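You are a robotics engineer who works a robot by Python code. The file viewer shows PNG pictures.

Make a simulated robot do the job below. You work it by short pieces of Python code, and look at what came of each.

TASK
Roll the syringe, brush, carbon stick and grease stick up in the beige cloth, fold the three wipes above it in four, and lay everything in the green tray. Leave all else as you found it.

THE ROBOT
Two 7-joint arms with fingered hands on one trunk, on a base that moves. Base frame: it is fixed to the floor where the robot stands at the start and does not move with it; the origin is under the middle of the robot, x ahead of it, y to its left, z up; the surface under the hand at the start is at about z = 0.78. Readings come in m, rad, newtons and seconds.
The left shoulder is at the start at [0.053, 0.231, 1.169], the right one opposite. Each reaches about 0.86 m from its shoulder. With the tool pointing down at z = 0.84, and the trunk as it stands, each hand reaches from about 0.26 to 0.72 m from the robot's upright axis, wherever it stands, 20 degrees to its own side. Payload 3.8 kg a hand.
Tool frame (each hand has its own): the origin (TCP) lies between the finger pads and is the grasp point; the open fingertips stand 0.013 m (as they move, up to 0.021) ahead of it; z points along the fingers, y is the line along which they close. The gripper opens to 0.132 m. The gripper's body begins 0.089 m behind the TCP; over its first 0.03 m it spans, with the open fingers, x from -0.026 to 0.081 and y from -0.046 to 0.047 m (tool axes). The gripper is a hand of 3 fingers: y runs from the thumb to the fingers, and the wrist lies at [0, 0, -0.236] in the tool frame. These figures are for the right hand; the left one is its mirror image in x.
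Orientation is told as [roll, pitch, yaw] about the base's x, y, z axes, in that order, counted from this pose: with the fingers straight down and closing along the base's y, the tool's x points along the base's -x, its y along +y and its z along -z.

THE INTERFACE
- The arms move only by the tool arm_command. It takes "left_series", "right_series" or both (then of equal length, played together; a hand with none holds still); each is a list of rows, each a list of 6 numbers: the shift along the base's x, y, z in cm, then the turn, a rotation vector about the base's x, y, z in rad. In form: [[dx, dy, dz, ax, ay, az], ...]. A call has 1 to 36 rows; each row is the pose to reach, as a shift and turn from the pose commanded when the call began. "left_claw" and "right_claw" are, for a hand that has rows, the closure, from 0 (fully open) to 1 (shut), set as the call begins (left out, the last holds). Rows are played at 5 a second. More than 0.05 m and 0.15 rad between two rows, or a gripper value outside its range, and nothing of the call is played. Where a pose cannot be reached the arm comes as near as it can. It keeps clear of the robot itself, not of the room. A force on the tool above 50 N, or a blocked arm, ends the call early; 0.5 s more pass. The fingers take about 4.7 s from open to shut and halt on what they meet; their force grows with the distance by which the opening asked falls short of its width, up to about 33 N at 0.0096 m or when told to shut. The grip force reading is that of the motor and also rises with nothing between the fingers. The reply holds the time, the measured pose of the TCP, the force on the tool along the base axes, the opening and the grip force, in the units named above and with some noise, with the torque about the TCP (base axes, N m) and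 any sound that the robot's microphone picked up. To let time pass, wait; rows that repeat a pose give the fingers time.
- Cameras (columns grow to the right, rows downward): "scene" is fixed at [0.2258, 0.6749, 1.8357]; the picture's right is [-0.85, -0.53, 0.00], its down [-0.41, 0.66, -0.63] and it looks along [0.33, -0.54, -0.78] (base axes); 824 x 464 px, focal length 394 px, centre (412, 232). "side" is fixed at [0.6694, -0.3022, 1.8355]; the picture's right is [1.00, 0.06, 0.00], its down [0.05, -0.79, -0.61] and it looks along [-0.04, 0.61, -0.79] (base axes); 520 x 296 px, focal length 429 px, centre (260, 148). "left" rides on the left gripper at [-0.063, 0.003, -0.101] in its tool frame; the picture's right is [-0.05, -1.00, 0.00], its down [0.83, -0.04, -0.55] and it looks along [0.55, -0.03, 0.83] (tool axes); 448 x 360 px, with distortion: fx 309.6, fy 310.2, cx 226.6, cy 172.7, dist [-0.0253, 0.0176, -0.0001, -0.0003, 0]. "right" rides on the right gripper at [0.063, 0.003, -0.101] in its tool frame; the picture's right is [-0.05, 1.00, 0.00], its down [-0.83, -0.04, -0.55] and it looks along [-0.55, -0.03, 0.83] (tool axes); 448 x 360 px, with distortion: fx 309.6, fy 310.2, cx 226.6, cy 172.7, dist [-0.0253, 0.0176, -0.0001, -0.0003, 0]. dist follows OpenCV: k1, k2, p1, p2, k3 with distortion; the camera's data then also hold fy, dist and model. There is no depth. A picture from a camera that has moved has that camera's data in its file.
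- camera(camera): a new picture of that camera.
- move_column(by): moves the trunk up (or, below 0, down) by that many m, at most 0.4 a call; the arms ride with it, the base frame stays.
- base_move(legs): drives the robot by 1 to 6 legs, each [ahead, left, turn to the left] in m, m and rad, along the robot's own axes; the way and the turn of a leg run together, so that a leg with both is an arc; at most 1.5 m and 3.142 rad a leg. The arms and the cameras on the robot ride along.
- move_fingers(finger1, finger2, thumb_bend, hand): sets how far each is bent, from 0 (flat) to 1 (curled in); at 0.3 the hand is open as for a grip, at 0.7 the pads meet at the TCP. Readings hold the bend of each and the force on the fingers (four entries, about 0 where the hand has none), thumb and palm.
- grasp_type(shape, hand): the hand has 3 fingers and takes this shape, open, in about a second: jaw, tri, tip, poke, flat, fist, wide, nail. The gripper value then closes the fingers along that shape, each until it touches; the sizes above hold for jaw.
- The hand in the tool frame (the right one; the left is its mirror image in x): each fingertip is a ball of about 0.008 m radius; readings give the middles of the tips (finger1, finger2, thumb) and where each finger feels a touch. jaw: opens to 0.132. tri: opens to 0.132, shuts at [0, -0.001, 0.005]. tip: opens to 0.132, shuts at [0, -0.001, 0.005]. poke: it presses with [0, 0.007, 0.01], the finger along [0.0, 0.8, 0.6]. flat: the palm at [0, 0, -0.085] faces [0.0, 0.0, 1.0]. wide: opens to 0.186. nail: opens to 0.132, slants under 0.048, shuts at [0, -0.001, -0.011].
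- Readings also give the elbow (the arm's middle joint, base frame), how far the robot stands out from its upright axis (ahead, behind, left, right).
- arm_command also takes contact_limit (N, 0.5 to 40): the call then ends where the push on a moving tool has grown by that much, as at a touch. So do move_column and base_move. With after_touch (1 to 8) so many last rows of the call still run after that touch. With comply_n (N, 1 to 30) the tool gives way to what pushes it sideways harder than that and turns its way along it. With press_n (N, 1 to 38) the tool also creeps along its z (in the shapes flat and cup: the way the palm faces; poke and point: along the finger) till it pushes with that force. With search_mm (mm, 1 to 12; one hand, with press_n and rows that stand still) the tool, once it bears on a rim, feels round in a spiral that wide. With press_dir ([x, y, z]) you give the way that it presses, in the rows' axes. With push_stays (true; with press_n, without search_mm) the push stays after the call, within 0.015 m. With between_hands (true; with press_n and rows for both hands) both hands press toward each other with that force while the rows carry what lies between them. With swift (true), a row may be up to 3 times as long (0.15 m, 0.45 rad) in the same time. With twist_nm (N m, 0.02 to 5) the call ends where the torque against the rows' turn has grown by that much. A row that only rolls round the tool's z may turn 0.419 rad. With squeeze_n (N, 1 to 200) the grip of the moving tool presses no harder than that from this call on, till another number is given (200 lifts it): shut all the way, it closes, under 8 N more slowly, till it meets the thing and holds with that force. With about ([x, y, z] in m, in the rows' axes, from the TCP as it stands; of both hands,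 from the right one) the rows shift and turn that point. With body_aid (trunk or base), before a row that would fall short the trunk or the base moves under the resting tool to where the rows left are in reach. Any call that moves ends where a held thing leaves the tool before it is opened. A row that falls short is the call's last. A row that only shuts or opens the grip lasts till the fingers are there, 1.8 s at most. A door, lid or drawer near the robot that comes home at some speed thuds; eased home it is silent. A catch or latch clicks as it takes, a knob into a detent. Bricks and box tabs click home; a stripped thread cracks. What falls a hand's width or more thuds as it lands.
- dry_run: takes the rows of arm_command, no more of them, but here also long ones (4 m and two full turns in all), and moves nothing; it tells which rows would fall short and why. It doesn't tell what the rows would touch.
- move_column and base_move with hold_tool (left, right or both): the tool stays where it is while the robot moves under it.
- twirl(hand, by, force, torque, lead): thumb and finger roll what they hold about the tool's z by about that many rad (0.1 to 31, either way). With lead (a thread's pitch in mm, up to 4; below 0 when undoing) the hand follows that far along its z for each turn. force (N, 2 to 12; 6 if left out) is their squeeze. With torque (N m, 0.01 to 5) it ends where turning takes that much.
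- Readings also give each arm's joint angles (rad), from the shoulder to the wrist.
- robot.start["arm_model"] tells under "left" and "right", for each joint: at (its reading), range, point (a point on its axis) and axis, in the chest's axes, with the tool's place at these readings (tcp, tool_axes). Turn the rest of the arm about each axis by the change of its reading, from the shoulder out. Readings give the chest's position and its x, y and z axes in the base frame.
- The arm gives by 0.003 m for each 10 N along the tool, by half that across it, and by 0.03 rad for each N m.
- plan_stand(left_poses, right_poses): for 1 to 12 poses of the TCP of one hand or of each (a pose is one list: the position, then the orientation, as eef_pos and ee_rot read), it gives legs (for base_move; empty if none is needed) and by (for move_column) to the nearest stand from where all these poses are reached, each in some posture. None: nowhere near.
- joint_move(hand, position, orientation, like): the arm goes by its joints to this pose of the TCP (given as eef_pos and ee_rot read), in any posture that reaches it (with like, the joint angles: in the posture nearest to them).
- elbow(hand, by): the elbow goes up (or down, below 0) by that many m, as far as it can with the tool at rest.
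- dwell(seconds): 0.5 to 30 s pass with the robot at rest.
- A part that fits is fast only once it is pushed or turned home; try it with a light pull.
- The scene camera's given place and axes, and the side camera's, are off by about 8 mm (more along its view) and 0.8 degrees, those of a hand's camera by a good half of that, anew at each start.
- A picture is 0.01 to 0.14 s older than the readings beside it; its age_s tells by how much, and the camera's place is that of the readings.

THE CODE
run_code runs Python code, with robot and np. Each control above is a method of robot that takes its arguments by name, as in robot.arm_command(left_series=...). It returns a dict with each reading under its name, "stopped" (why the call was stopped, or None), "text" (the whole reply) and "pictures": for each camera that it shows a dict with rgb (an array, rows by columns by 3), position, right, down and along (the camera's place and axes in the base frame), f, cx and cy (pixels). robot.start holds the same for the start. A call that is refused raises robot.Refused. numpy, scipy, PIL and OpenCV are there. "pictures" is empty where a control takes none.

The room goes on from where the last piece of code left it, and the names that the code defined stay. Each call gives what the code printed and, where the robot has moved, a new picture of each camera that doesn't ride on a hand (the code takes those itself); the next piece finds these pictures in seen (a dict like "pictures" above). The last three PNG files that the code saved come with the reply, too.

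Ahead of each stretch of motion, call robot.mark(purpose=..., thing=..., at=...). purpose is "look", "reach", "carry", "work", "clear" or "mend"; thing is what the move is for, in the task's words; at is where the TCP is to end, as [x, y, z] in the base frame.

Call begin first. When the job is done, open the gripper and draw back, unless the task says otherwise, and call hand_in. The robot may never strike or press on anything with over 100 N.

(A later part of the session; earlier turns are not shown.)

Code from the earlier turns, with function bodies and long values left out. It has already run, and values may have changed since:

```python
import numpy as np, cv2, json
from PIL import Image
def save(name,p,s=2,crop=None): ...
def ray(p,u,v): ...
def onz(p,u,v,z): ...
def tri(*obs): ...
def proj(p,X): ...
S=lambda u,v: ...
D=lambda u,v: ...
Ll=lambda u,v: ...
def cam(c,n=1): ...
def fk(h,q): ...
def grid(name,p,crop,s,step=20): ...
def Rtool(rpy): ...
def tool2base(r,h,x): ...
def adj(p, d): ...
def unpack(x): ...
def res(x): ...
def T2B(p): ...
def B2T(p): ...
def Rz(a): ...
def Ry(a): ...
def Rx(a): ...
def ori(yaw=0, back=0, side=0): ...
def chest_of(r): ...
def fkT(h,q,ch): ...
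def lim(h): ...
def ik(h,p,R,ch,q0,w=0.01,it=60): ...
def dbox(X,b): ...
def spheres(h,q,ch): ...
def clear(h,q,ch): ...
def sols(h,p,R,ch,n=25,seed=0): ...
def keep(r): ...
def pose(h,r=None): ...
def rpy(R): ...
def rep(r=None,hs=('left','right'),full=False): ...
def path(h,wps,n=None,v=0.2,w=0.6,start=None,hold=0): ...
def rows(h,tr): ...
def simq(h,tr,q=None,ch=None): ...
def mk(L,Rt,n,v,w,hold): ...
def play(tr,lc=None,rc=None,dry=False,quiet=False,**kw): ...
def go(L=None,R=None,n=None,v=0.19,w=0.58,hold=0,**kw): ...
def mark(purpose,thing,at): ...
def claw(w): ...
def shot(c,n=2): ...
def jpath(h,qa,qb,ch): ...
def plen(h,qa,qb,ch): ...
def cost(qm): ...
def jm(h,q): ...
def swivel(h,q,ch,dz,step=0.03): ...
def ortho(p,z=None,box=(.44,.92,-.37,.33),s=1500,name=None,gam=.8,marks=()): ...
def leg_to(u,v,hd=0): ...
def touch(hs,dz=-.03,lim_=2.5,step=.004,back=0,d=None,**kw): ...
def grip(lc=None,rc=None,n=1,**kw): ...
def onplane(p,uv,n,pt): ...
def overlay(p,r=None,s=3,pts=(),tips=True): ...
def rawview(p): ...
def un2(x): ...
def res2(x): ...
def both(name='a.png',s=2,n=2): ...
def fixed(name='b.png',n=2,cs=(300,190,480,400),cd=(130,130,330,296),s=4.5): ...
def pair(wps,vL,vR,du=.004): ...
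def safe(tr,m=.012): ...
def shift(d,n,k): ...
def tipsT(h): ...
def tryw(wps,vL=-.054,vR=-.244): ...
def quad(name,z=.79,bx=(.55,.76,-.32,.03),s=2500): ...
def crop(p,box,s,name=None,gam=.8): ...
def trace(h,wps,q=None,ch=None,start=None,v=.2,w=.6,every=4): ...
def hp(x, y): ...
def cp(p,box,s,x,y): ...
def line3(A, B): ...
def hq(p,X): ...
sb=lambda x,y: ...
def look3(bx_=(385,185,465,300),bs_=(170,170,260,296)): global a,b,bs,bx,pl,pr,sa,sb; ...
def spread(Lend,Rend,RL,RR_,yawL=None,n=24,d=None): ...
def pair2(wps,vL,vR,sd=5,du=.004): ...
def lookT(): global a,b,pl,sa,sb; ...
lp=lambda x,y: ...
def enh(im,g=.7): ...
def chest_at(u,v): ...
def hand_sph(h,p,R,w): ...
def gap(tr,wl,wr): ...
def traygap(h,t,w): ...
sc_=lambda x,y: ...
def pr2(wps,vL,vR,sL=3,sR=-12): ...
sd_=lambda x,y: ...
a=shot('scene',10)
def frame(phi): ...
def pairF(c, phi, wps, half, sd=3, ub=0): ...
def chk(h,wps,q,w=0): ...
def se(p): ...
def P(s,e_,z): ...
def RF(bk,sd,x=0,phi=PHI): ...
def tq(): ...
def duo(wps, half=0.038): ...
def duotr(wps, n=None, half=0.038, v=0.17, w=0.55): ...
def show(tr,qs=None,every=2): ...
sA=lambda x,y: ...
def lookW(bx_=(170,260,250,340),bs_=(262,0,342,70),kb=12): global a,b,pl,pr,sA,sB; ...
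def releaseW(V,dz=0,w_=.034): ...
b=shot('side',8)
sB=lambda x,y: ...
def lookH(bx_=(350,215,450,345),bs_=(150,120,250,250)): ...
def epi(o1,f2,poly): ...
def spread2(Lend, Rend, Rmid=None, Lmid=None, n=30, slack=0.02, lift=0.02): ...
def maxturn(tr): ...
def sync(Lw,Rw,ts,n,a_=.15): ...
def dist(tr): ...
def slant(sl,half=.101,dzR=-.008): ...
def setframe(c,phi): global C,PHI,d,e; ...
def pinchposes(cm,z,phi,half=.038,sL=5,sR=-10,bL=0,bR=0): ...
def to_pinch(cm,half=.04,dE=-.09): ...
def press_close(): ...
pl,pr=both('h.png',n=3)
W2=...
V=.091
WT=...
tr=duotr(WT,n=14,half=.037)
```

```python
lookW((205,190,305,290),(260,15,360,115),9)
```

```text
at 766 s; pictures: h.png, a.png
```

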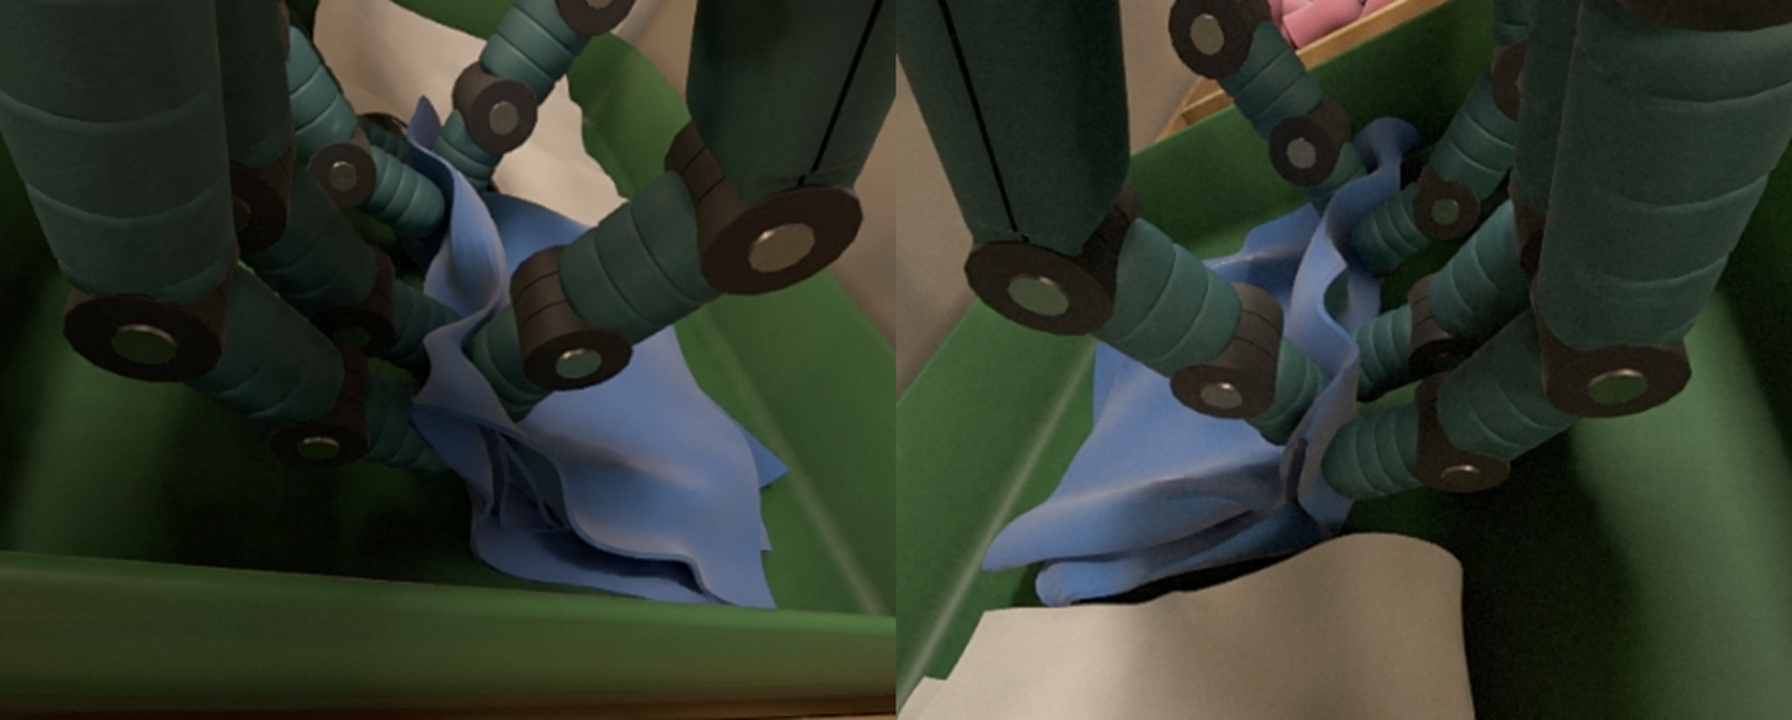

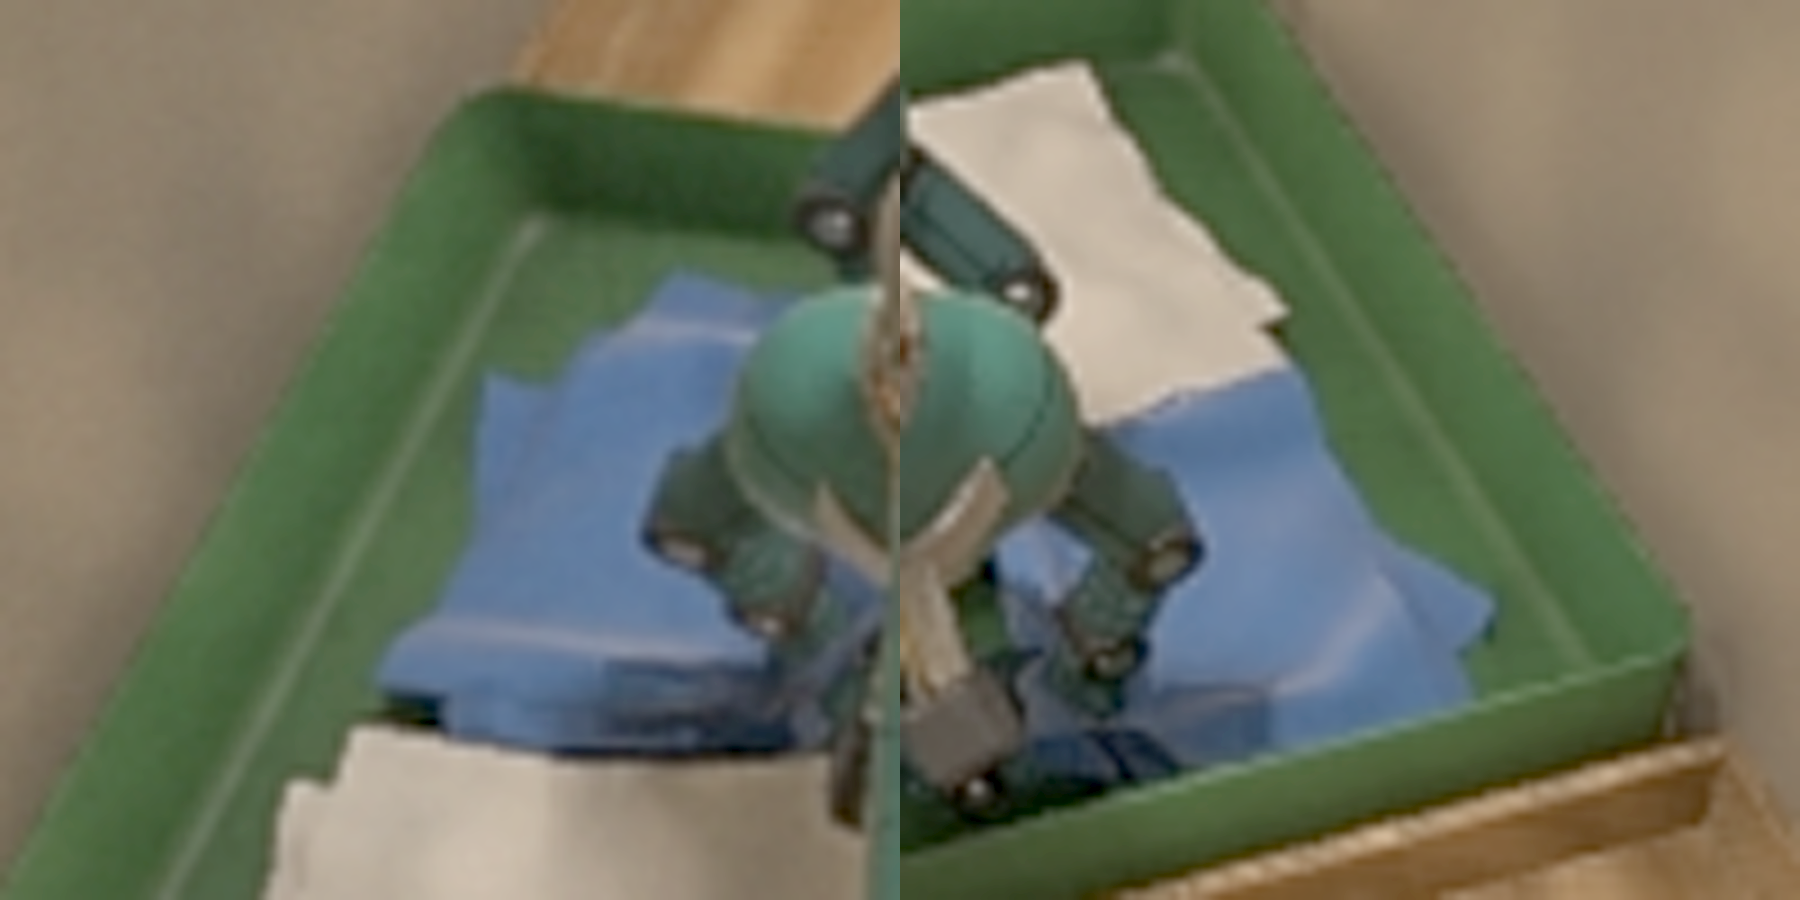

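```python
def releaseW(V,dz=0,half=.037):
    WR=[(.76,V,1.197+dz,0,28,9,-9),(.76,V,1.21+dz*.7,0,28,9,-9),(.754,V,1.225+dz*.4,0,28,9,-9),(.736,V,1.248+dz*.2,0,28,9,-9),(.71,V,1.28,0,25,9,-9,.045)]
    L=[];R=[]
    for x in WR:
        l,r_=duo([x[:7]],x[7] if len(x)>7 else half);L+=l;R+=r_
    return sync(L,R,[5,7,8.5,10.3,12.5],14,a_=.12)
tr=releaseW(V);print([p.round(3).tolist() for p,R in tr['right']]);print(gap(tr,.034,.034),traygap('right',tr['right'][4:],.034),traygap('right',tr['right'][:4],.018))
if safe(tr) and traygap('right',tr['right'][4:],.034)>.002:
    mark('clear','blue wipe',tr['right'][-1][0]);play(tr,lc=claw(.034),rc=claw(.034))
```

```text
[[0.757, 0.054, 1.19], [0.758, 0.054, 1.191], [0.759, 0.054, 1.192], [0.759, 0.054, 1.193], [0.76, 0.054, 1.195], [0.76, 0.054, 1.198], [0.76, 0.054, 1.204], [0.76, 0.054, 1.212], [0.755, 0.054, 1.223], [0.747, 0.054, 1.235], [0.736, 0.054, 1.248], [0.724, 0.052, 1.262], [0.714, 0.048, 1.275], [0.71, 0.046, 1.28]]
(np.float64(0.014), 0) 0.005 0.004
  sim left 14 (array([ 2.45,  0.75, -1.14,  1.38,  1.75, -1.74, -1.85]), array([0.53, 0.42, 1.35]), (0.022, 'tray'), np.float64(0.0002))
  sim right 14 (array([ 2.39,  1.08, -1.13,  1.58,  1.82, -1.75, -1.99]), array([ 0.5 , -0.22,  1.34]), (0.022, 'tray'), np.float64(0.0002))
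t 769.9 stopped None 
  left [0.7099 0.1352 1.2801] z [ 0.42 -0.14 -0.9 ] y [-0.91 -0.06 -0.42] F [-0.3  0.   0.1] w 0.0333 gf 0.0 ff [0.1, 0.0, 0.0, 0.0, 0.0, 0.1] 
     q [ 2.46  0.74 -1.14  1.37  1.75 -1.74 -1.86] elb [0.53 0.42 1.35] (0.113, 'tray')
  right [0.7111 0.046  1.2801] z [ 0.42  0.14 -0.9 ] y [-0.91  0.07 -0.42] F [ 0.9 -0.  -1.5] w 0.0345 gf 0.1 ff [0.0, 0.0, 0.0, 0.0, 0.0, 0.0] 
     q [ 2.39  1.08 -1.13  1.57  1.82 -1.75 -1.99] elb [ 0.51 -0.22  1.34] (0.113, 'tray')
  >> left joints allow a turn about the tool's z of: [1.047, -5.061] | right joints allow a turn about the tool's z of: [5.061, -1.047]
at 770 s; pictures: scene, side
```

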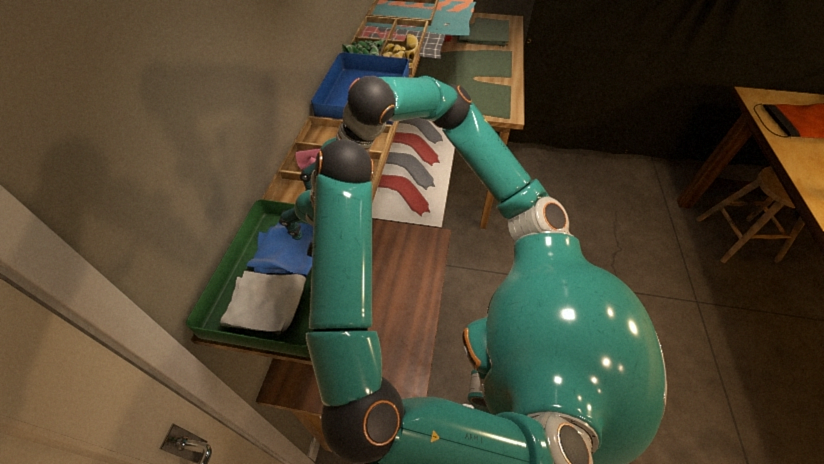

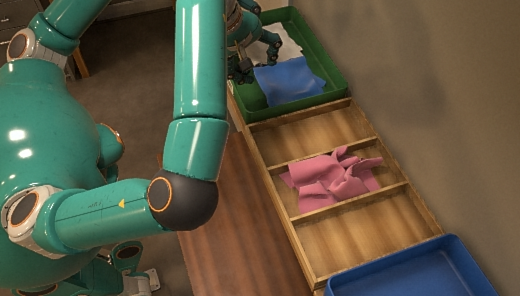

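```python
lookW((205,190,305,290),(255,15,355,115),9)
```

```text
at 770 s; pictures: h.png, a.png
```

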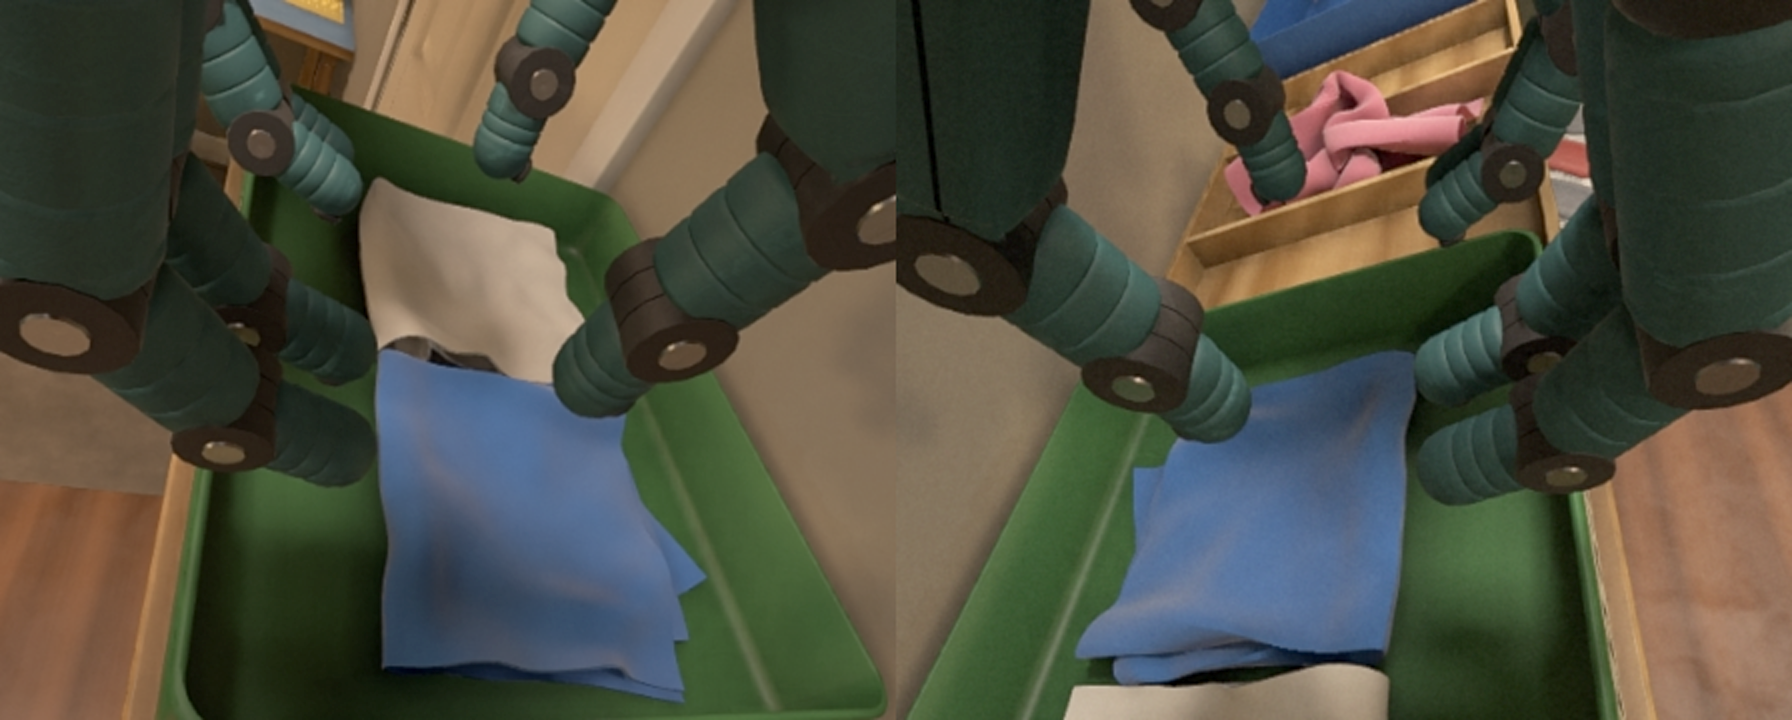

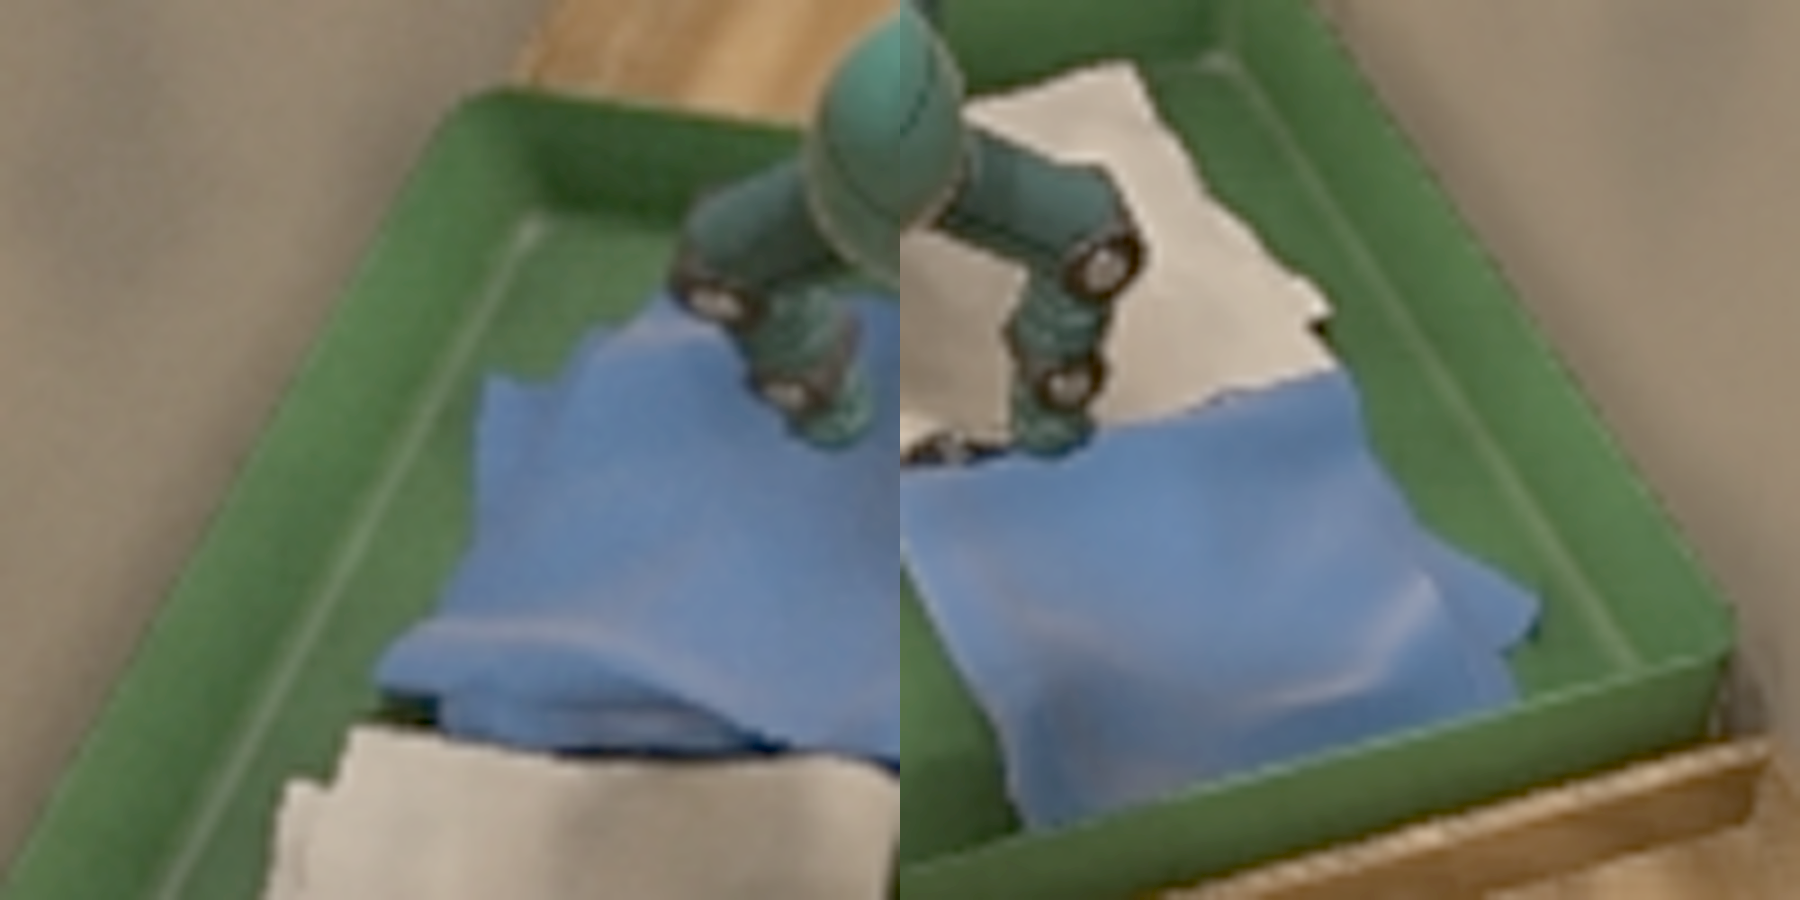

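```python
Rw=[((.708,-.08,1.28),ori(90,20,-8)),((.71,-.17,1.27),ori(90,14,-7)),((.712,-.205,1.245),ori(90,9,-5))]
Lw=[((.615,.16,1.275),ori(90,16,13)),((.57,.185,1.17),ori(93,6,30)),((.565,.19,1.05),ori(98,0,58)),((.57,.185,.975),ori(100,0,76))]
tr=mk(Lw,Rw,19,.19,.58,0);print(gap(tr,.034,.034),traygap('left',tr['left'],.034),traygap('right',tr['right'],.034),maxturn(tr))
if safe(tr) and maxturn(tr)<.149:
    mark('reach','pink wipe',(.712,-.208,1.18));play(tr,rc=claw(.02))
lookW((285,125,385,195),(270,135,370,225),9)
```

```text
(np.float64(0.036), 0) 0.031 0.037 0.09190245104809054
  sim left 19 (array([ 0.83,  1.25, -0.71,  2.27,  2.27, -0.51, -2.49]), array([0.42, 0.67, 1.04]), (0.048, 'shelf'), np.float64(0.0002))
  sim right 19 (array([ 2.3 ,  1.43, -1.27,  1.29,  1.9 , -1.99, -2.65]), array([ 0.45, -0.31,  1.3 ]), (0.114, 'tray'), np.float64(0.0002))
t 774.1 stopped None 
  left [0.5704 0.1856 0.9753] z [ 0.   -0.97 -0.24] y [-0.99 -0.04  0.17] F [-0.3  0.4  0.3] w 0.0336 gf 0.1 ff [0.0, 0.0, 0.0, 0.0, 0.0, 0.1] 
     q [ 0.83  1.25 -0.72  2.27  2.29 -0.51 -2.52] elb [0.41 0.67 1.04] (0.108, 'shelf')
  right [ 0.7118 -0.2053  1.2458] z [ 0.16  0.09 -0.98] y [-0.99  0.01 -0.16] F [ 0.9 -0.3 -0.6] w 0.02 gf 0.0 ff [0.0, 0.0, 0.1, 0.1, 0.0, 0.0] 
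     q [ 2.29  1.43 -1.26  1.3   1.9  -1.98 -2.65] elb [ 0.45 -0.31  1.3 ] (0.12, 'shelf')
  >> left joints allow a turn about the tool's z of: [0.873, -5.934] | right joints allow a turn about the tool's z of: [5.76, -0.349]
at 774 s; pictures: scene, side, h.png
```

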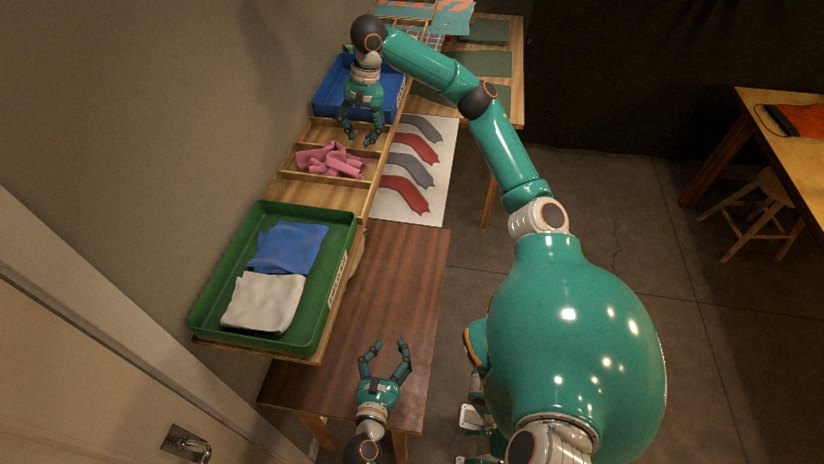

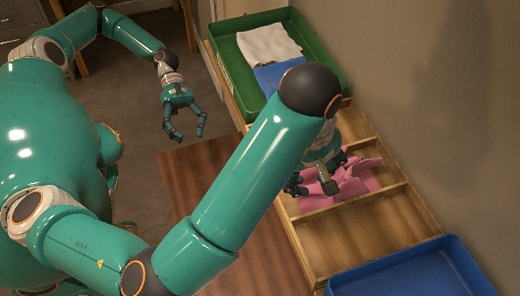

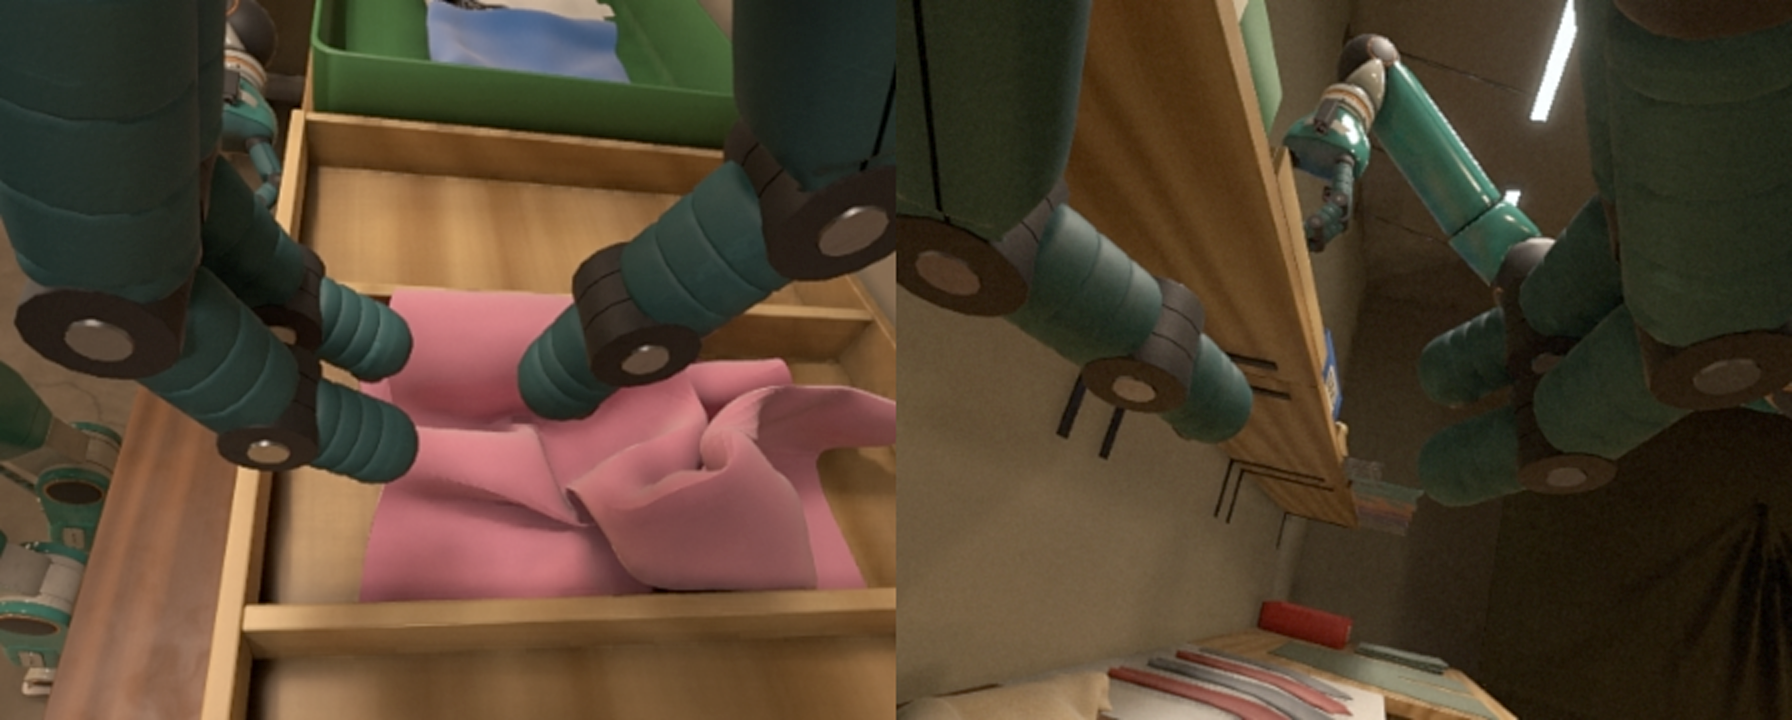

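```python
ims=[ortho(p,z,box=(.655,.80,-.25,-.11),s=4500) for p,z in((pr,1.167),(a,1.167),(b,1.167))]
Image.fromarray(np.hstack(ims)).save('a.png')
print('edge',[onz(*hp(x,y),1.167).round(4) for x,y in((361,598),(370,530))],'div rim',onz(*hp(250,606),1.184),onz(*hp(890,588),1.184),'front rim',onz(*hp(272,470),1.184),onz(*hp(246,600),1.184))
for bk,sd in((-1,-4),(2,-5),(2,-9),(5,-6)):
    Rw=[((.7125,-.206,1.205),ori(90,bk+2,sd)),((.7125,-.206,1.178),ori(90,bk,sd))]
    tr=mk(None,Rw,7,.19,.58,0);print(bk,sd,simq('right',tr['right']),robot.dry_run(right_series=rows('right',tr['right']))['text'].split('\n')[0])
```

```text
edge [array([ 0.6955, -0.2212,  1.167 ]), array([ 0.698 , -0.2014,  1.167 ])] div rim [ 0.6684 -0.2284  1.184 ] [ 0.8454 -0.2277  1.184 ] front rim [ 0.6701 -0.1916  1.184 ] [ 0.6673 -0.2269  1.184 ]
-1 -4 (array([ 2.23,  1.41, -1.4 ,  1.31,  1.97, -1.95, -2.67]), array([ 0.46, -0.31,  1.29]), (0.054, 'shelf'), np.float64(0.0)) every row is in reach
2 -5 (array([ 2.17,  1.44, -1.3 ,  1.36,  1.95, -1.93, -2.65]), array([ 0.45, -0.32,  1.28]), (0.054, 'shelf'), np.float64(0.0002)) every row is in reach
2 -9 (array([ 2.15,  1.46, -1.29,  1.34,  2.  , -1.91, -2.67]), array([ 0.45, -0.33,  1.28]), (0.053, 'shelf'), np.float64(0.0002)) every row is in reach
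5 -6 (array([ 2.16,  1.49, -1.29,  1.42,  1.95, -1.88, -2.63]), array([ 0.44, -0.33,  1.28]), (0.053, 'shelf'), np.float64(0.0002)) every row is in reach
at 774 s; pictures: scene, side, a.png
```

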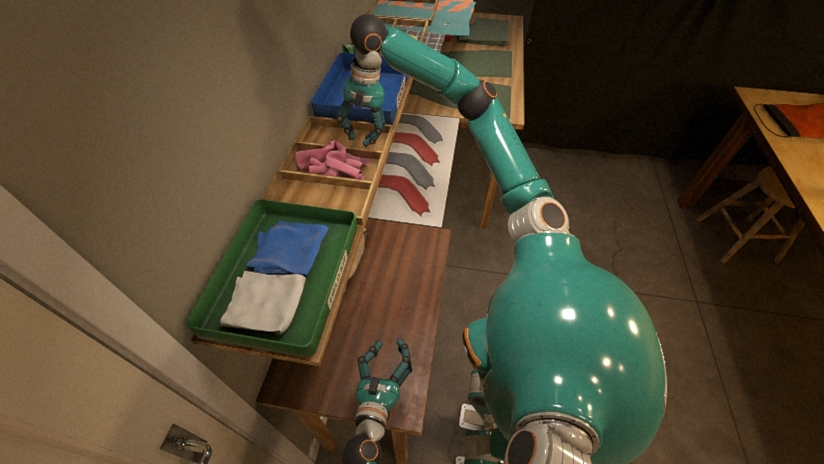

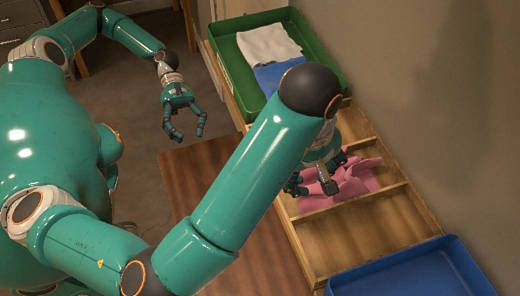

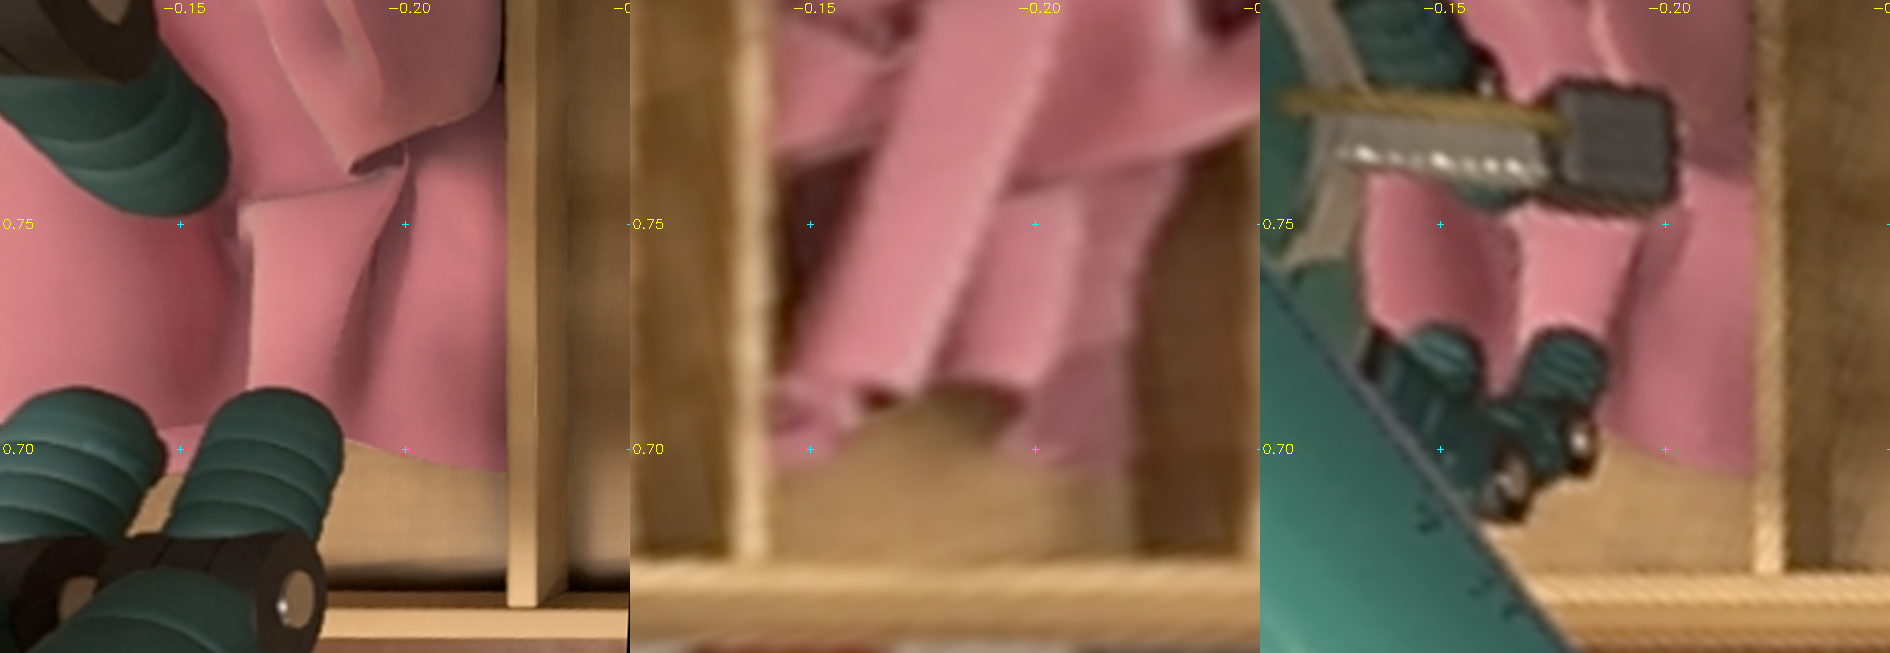

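```python
Rw=[((.717,-.2035,1.205),ori(90,1,-5)),((.717,-.2035,1.186),ori(90,-1,-4))]
tr=mk(None,Rw,6,.19,.58,0)
if safe(tr):
    mark('reach','pink wipe',(.717,-.2035,1.178));play(tr)
    r=grip(rc=claw(.02),n=6,press_n=6,press_dir=[0,0,-1]);print(B2T(r['right_wrist_torque']).round(2),[t.round(4) for t in tipsT('right')])
    p1=shot('right',2)
    if B2T(r['right_force'])[2]>4 and pose('right')[0][2]<1.183:
        r=grip(rc=1,n=7,press_n=6,press_dir=[0,0,-1],squeeze_n=20)
    p2=shot('right',2)
    Image.fromarray(np.hstack([cv2.resize(p['rgb'],None,fx=2,fy=2,interpolation=cv2.INTER_CUBIC)[::-1,::-1] for p in(p1,p2)])).save('h.png')
```

```text
sim right 6 (array([ 2.23,  1.38, -1.39,  1.26,  1.96, -1.98, -2.68]), array([ 0.47, -0.31,  1.29]), (0.062, 'shelf'), np.float64(0.0001))
t 775.8 stopped None 
  right [ 0.7167 -0.2035  1.186 ] z [-0.02  0.07 -1.  ] y [-1.    0.01  0.02] F [ 0.8 -0.6  0.2] w 0.02 gf 0.1 ff [0.0, 0.1, 0.0, 0.0, 0.1, 0.0] 
     q [ 2.21  1.38 -1.34  1.26  1.95 -2.   -2.67] elb [ 0.47 -0.31  1.29] (0.062, 'shelf')
  >> right joints allow a turn about the tool's z of: [5.76, -0.349]
t 777.4 stopped None 
  right [ 0.7165 -0.2035  1.1768] z [-0.02  0.07 -1.  ] y [-1.    0.01  0.02] F [ 1.3 -1.4  6.7] w 0.0203 gf 0.1 ff [0.0, 0.0, 0.1, 0.0, 0.1, 0.0] 
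     q [ 2.19  1.39 -1.34  1.29  1.95 -1.97 -2.66] elb [ 0.47 -0.31  1.28] (0.053, 'shelf')
  >> right joints allow a turn about the tool's z of: [5.76, -0.349]
[ 0.07  0.02 -0.01] [array([ 0.6976, -0.2147,  1.1716]), array([ 0.6981, -0.1905,  1.1731]), array([ 0.7356, -0.2034,  1.1728])]
t 780.6 stopped None 
  right [ 0.7163 -0.2033  1.177 ] z [-0.02  0.07 -1.  ] y [-1.    0.01  0.02] F [ 1.6 -0.9  6.4] w 0.0 gf 19.9 ff [0.0, 0.0, 0.0, 0.0, 0.0, 0.0] 
     q [ 2.19  1.39 -1.34  1.29  1.95 -1.98 -2.66] elb [ 0.47 -0.31  1.28] (0.053, 'shelf')
  >> right joints allow a turn about the tool's z of: [5.76, -0.349]
at 781 s; pictures: scene, side, h.png
```

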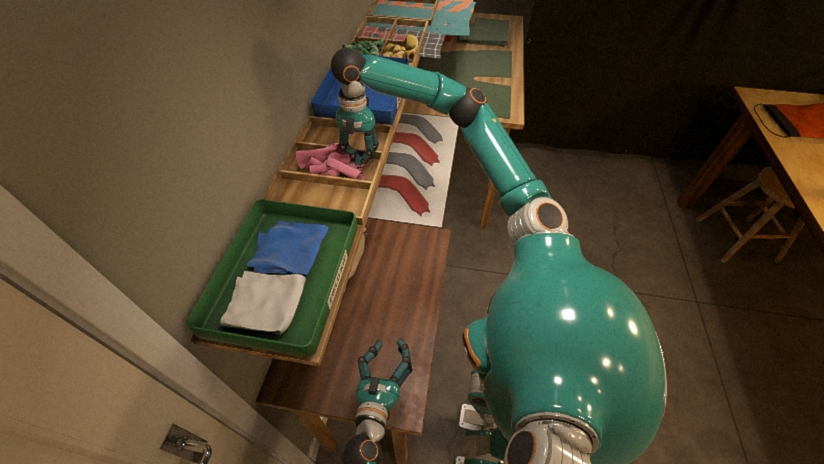

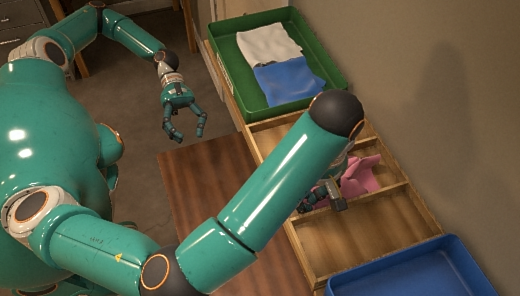

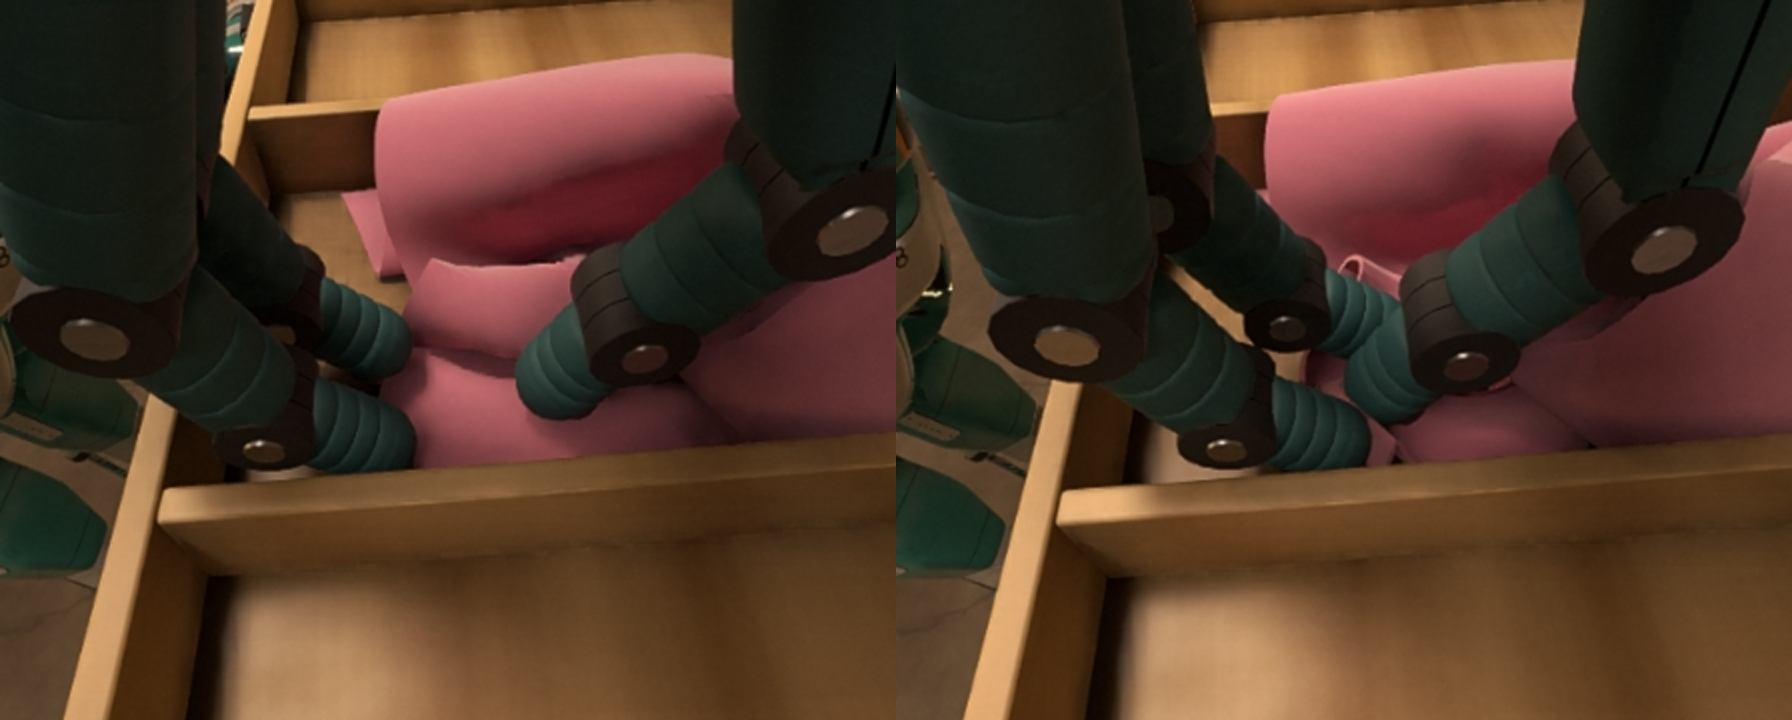

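```python
Rw=[((.716,-.2,1.205),ori(90,4,-5)),((.714,-.185,1.275),ori(90,16,-8))]
tr=mk(None,Rw,7,.19,.58,0)
if safe(tr):
    mark('carry','pink wipe',(.562,.045,1.17));play(tr)
lookW((275,105,395,205),(260,125,380,225),7)
```

```text
sim right 7 (array([ 2.35,  1.45, -1.24,  1.34,  1.91, -1.92, -2.58]), array([ 0.44, -0.31,  1.31]), (0.074, 'shelf'), np.float64(0.0001))
t 782.4 stopped None 
  right [ 0.7137 -0.1854  1.2726] z [ 0.27  0.13 -0.95] y [-0.96  0.04 -0.27] F [ 0.9 -0.2 -1. ] w 0.0 gf 19.9 ff [0.0, 0.1, 0.1, 0.0, 0.0, 0.0] 
     q [ 2.34  1.45 -1.24  1.34  1.91 -1.92 -2.58] elb [ 0.44 -0.31  1.31] (0.143, 'shelf')
  >> right joints allow a turn about the tool's z of: [5.585, -0.349]
at 791 s; pictures: scene, side, h.png, a.png
```

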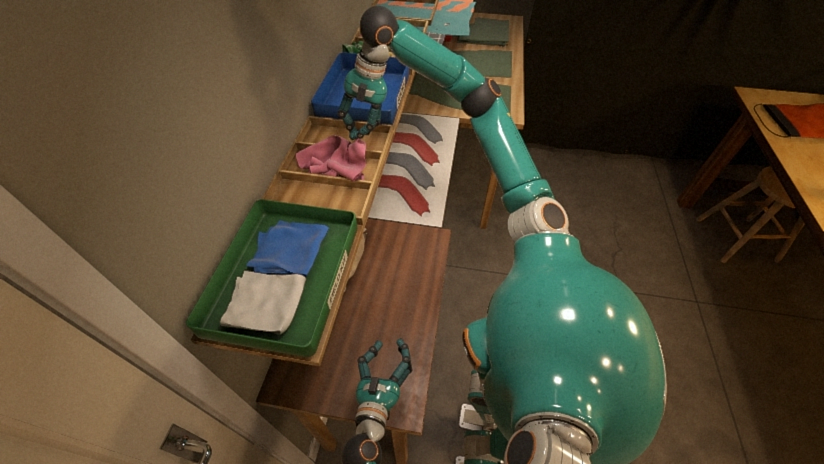

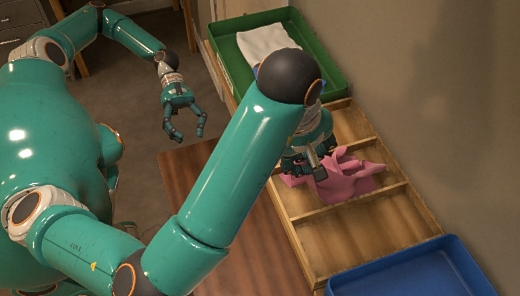

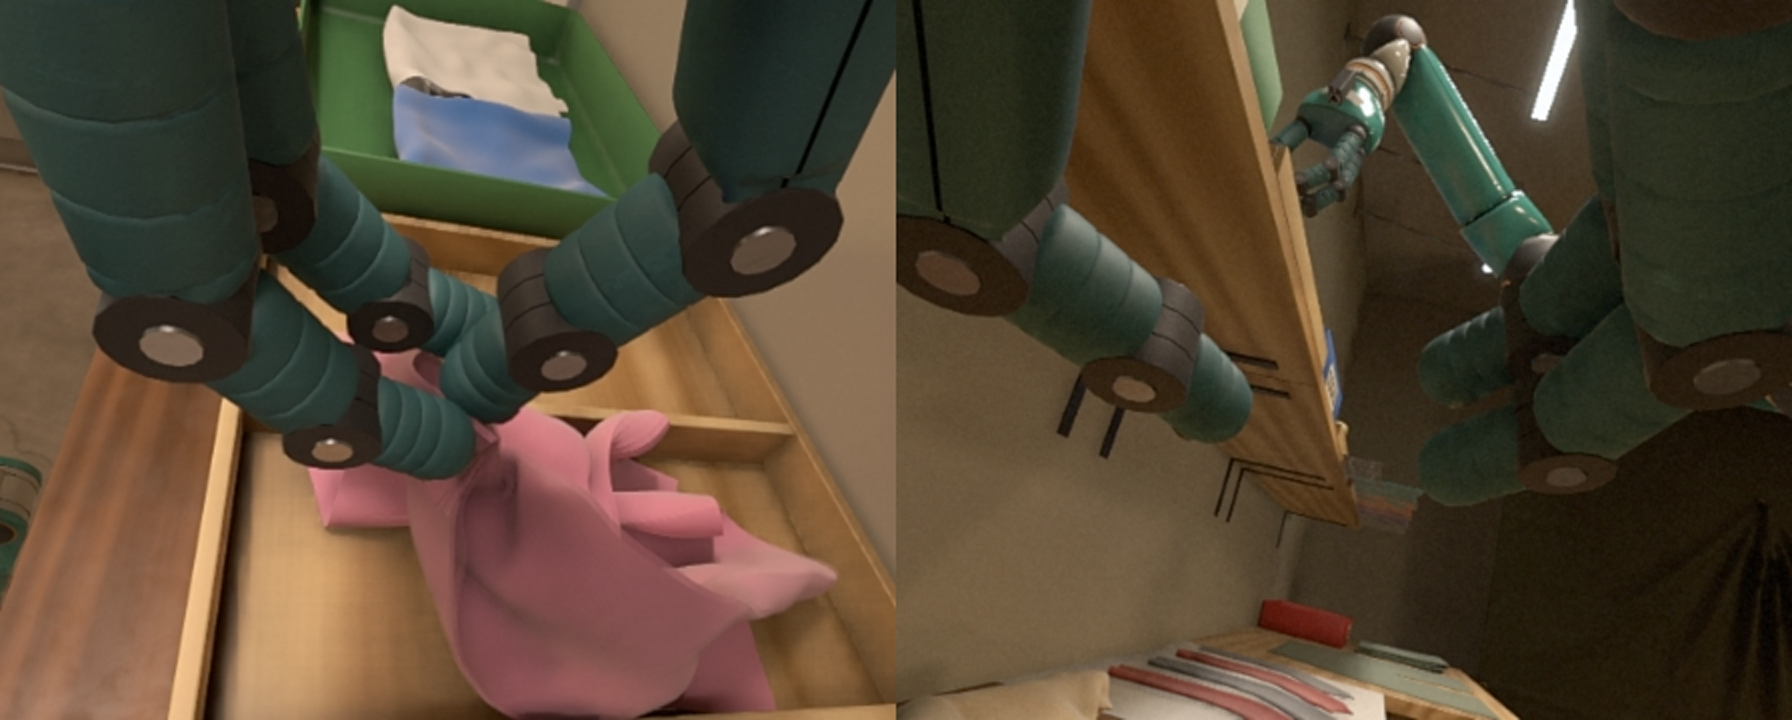

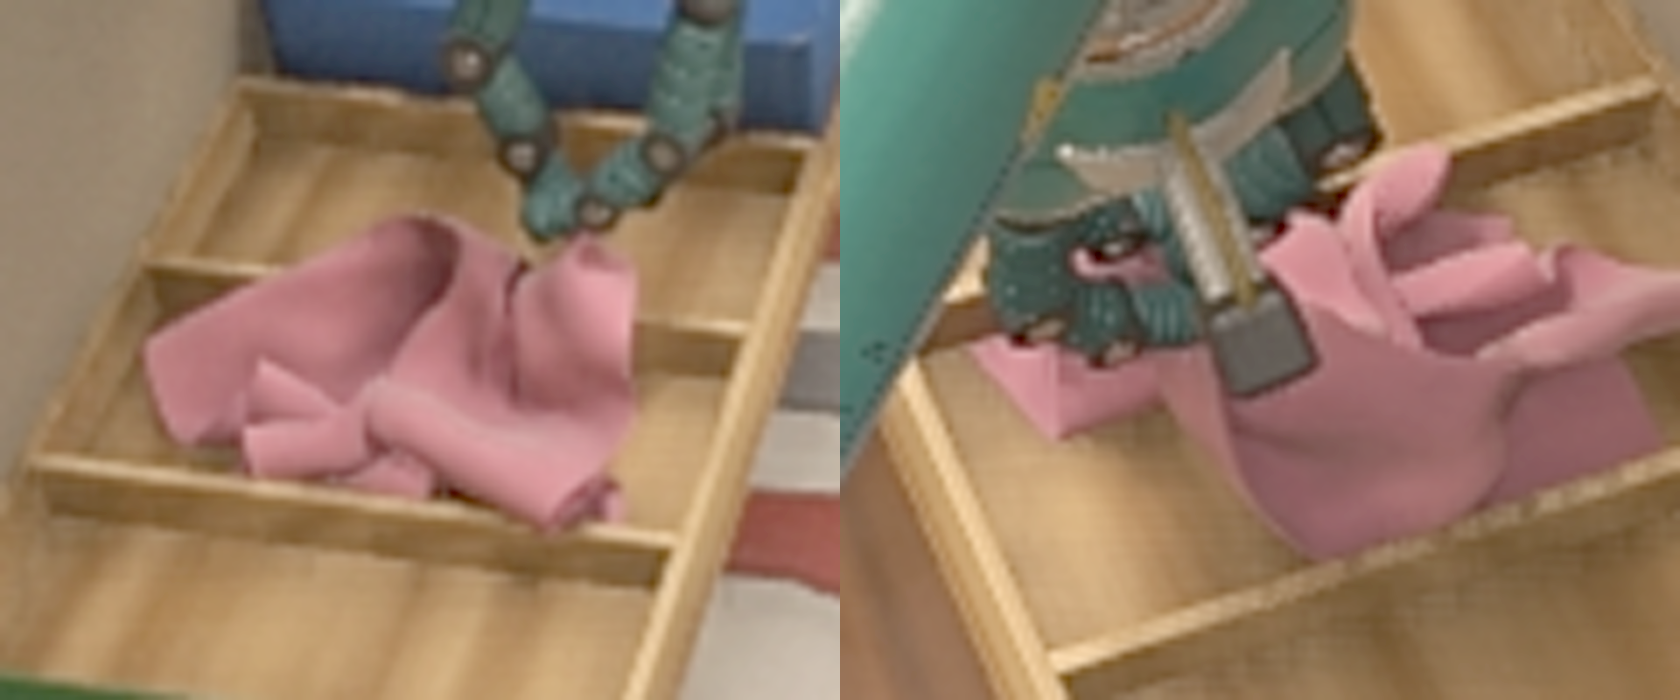

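```python
Rw=[((.705,-.175,1.37),ori(90,28,-10)),((.665,-.155,1.455),ori(90,40,-12)),((.60,-.10,1.465),ori(90,40,-14)),((.565,-.035,1.41),ori(90,28,-14)),((.56,.01,1.33),ori(90,15,-12))]
tr=mk(None,Rw,None,.16,.58,0);print(len(tr['right']));show(tr,every=4)
if safe(tr): play(tr)
```

```text
19
right 0 [ 0.714 -0.185  1.278] [ 2.35  1.44 -1.23  1.33  1.91 -1.92 -2.58] [ 0.44 -0.31  1.31] (0.148, 'shelf') 0.0
right 4 [ 0.704 -0.174  1.374] [ 2.53  1.39 -1.18  1.23  1.82 -1.94 -2.56] [ 0.43 -0.3   1.34] (0.202, 'wall') 0.0
right 8 [ 0.649 -0.144  1.459] [ 2.72  1.37 -1.11  1.27  1.77 -1.98 -2.41] [ 0.41 -0.29  1.37] (0.25, 'btray') 0.0
right 12 [ 0.575 -0.062  1.441] [ 2.87  1.34 -1.22  1.47  2.05 -1.98 -2.08] [ 0.39 -0.28  1.39] (0.275, 'shelf') 0.0
right 16 [0.56  0.002 1.35 ] [ 2.74  1.3  -1.25  1.67  2.27 -1.88 -1.89] [ 0.42 -0.27  1.38] (0.227, 'tray') 0.0
right worst (0.148, 'shelf')
  sim right 19 (array([ 2.71,  1.3 , -1.26,  1.71,  2.29, -1.85, -1.87]), array([ 0.42, -0.27,  1.38]), (0.163, 'shelf'), np.float64(0.0002))
t 799.2 stopped None 
  right [0.5611 0.0104 1.3297] z [ 0.26  0.2  -0.94] y [-0.96  0.05 -0.26] F [ 0.8  0.  -1.2] w 0.0 gf 19.6 ff [0.0, 0.1, 0.0, 0.0, 0.0, 0.0] 
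     q [ 2.65  1.28 -1.18  1.71  2.27 -1.87 -1.85] elb [ 0.43 -0.27  1.37] (0.207, 'tray')
  >> right joints allow a turn about the tool's z of: [4.887, -1.222]
at 800 s; pictures: scene, side
```

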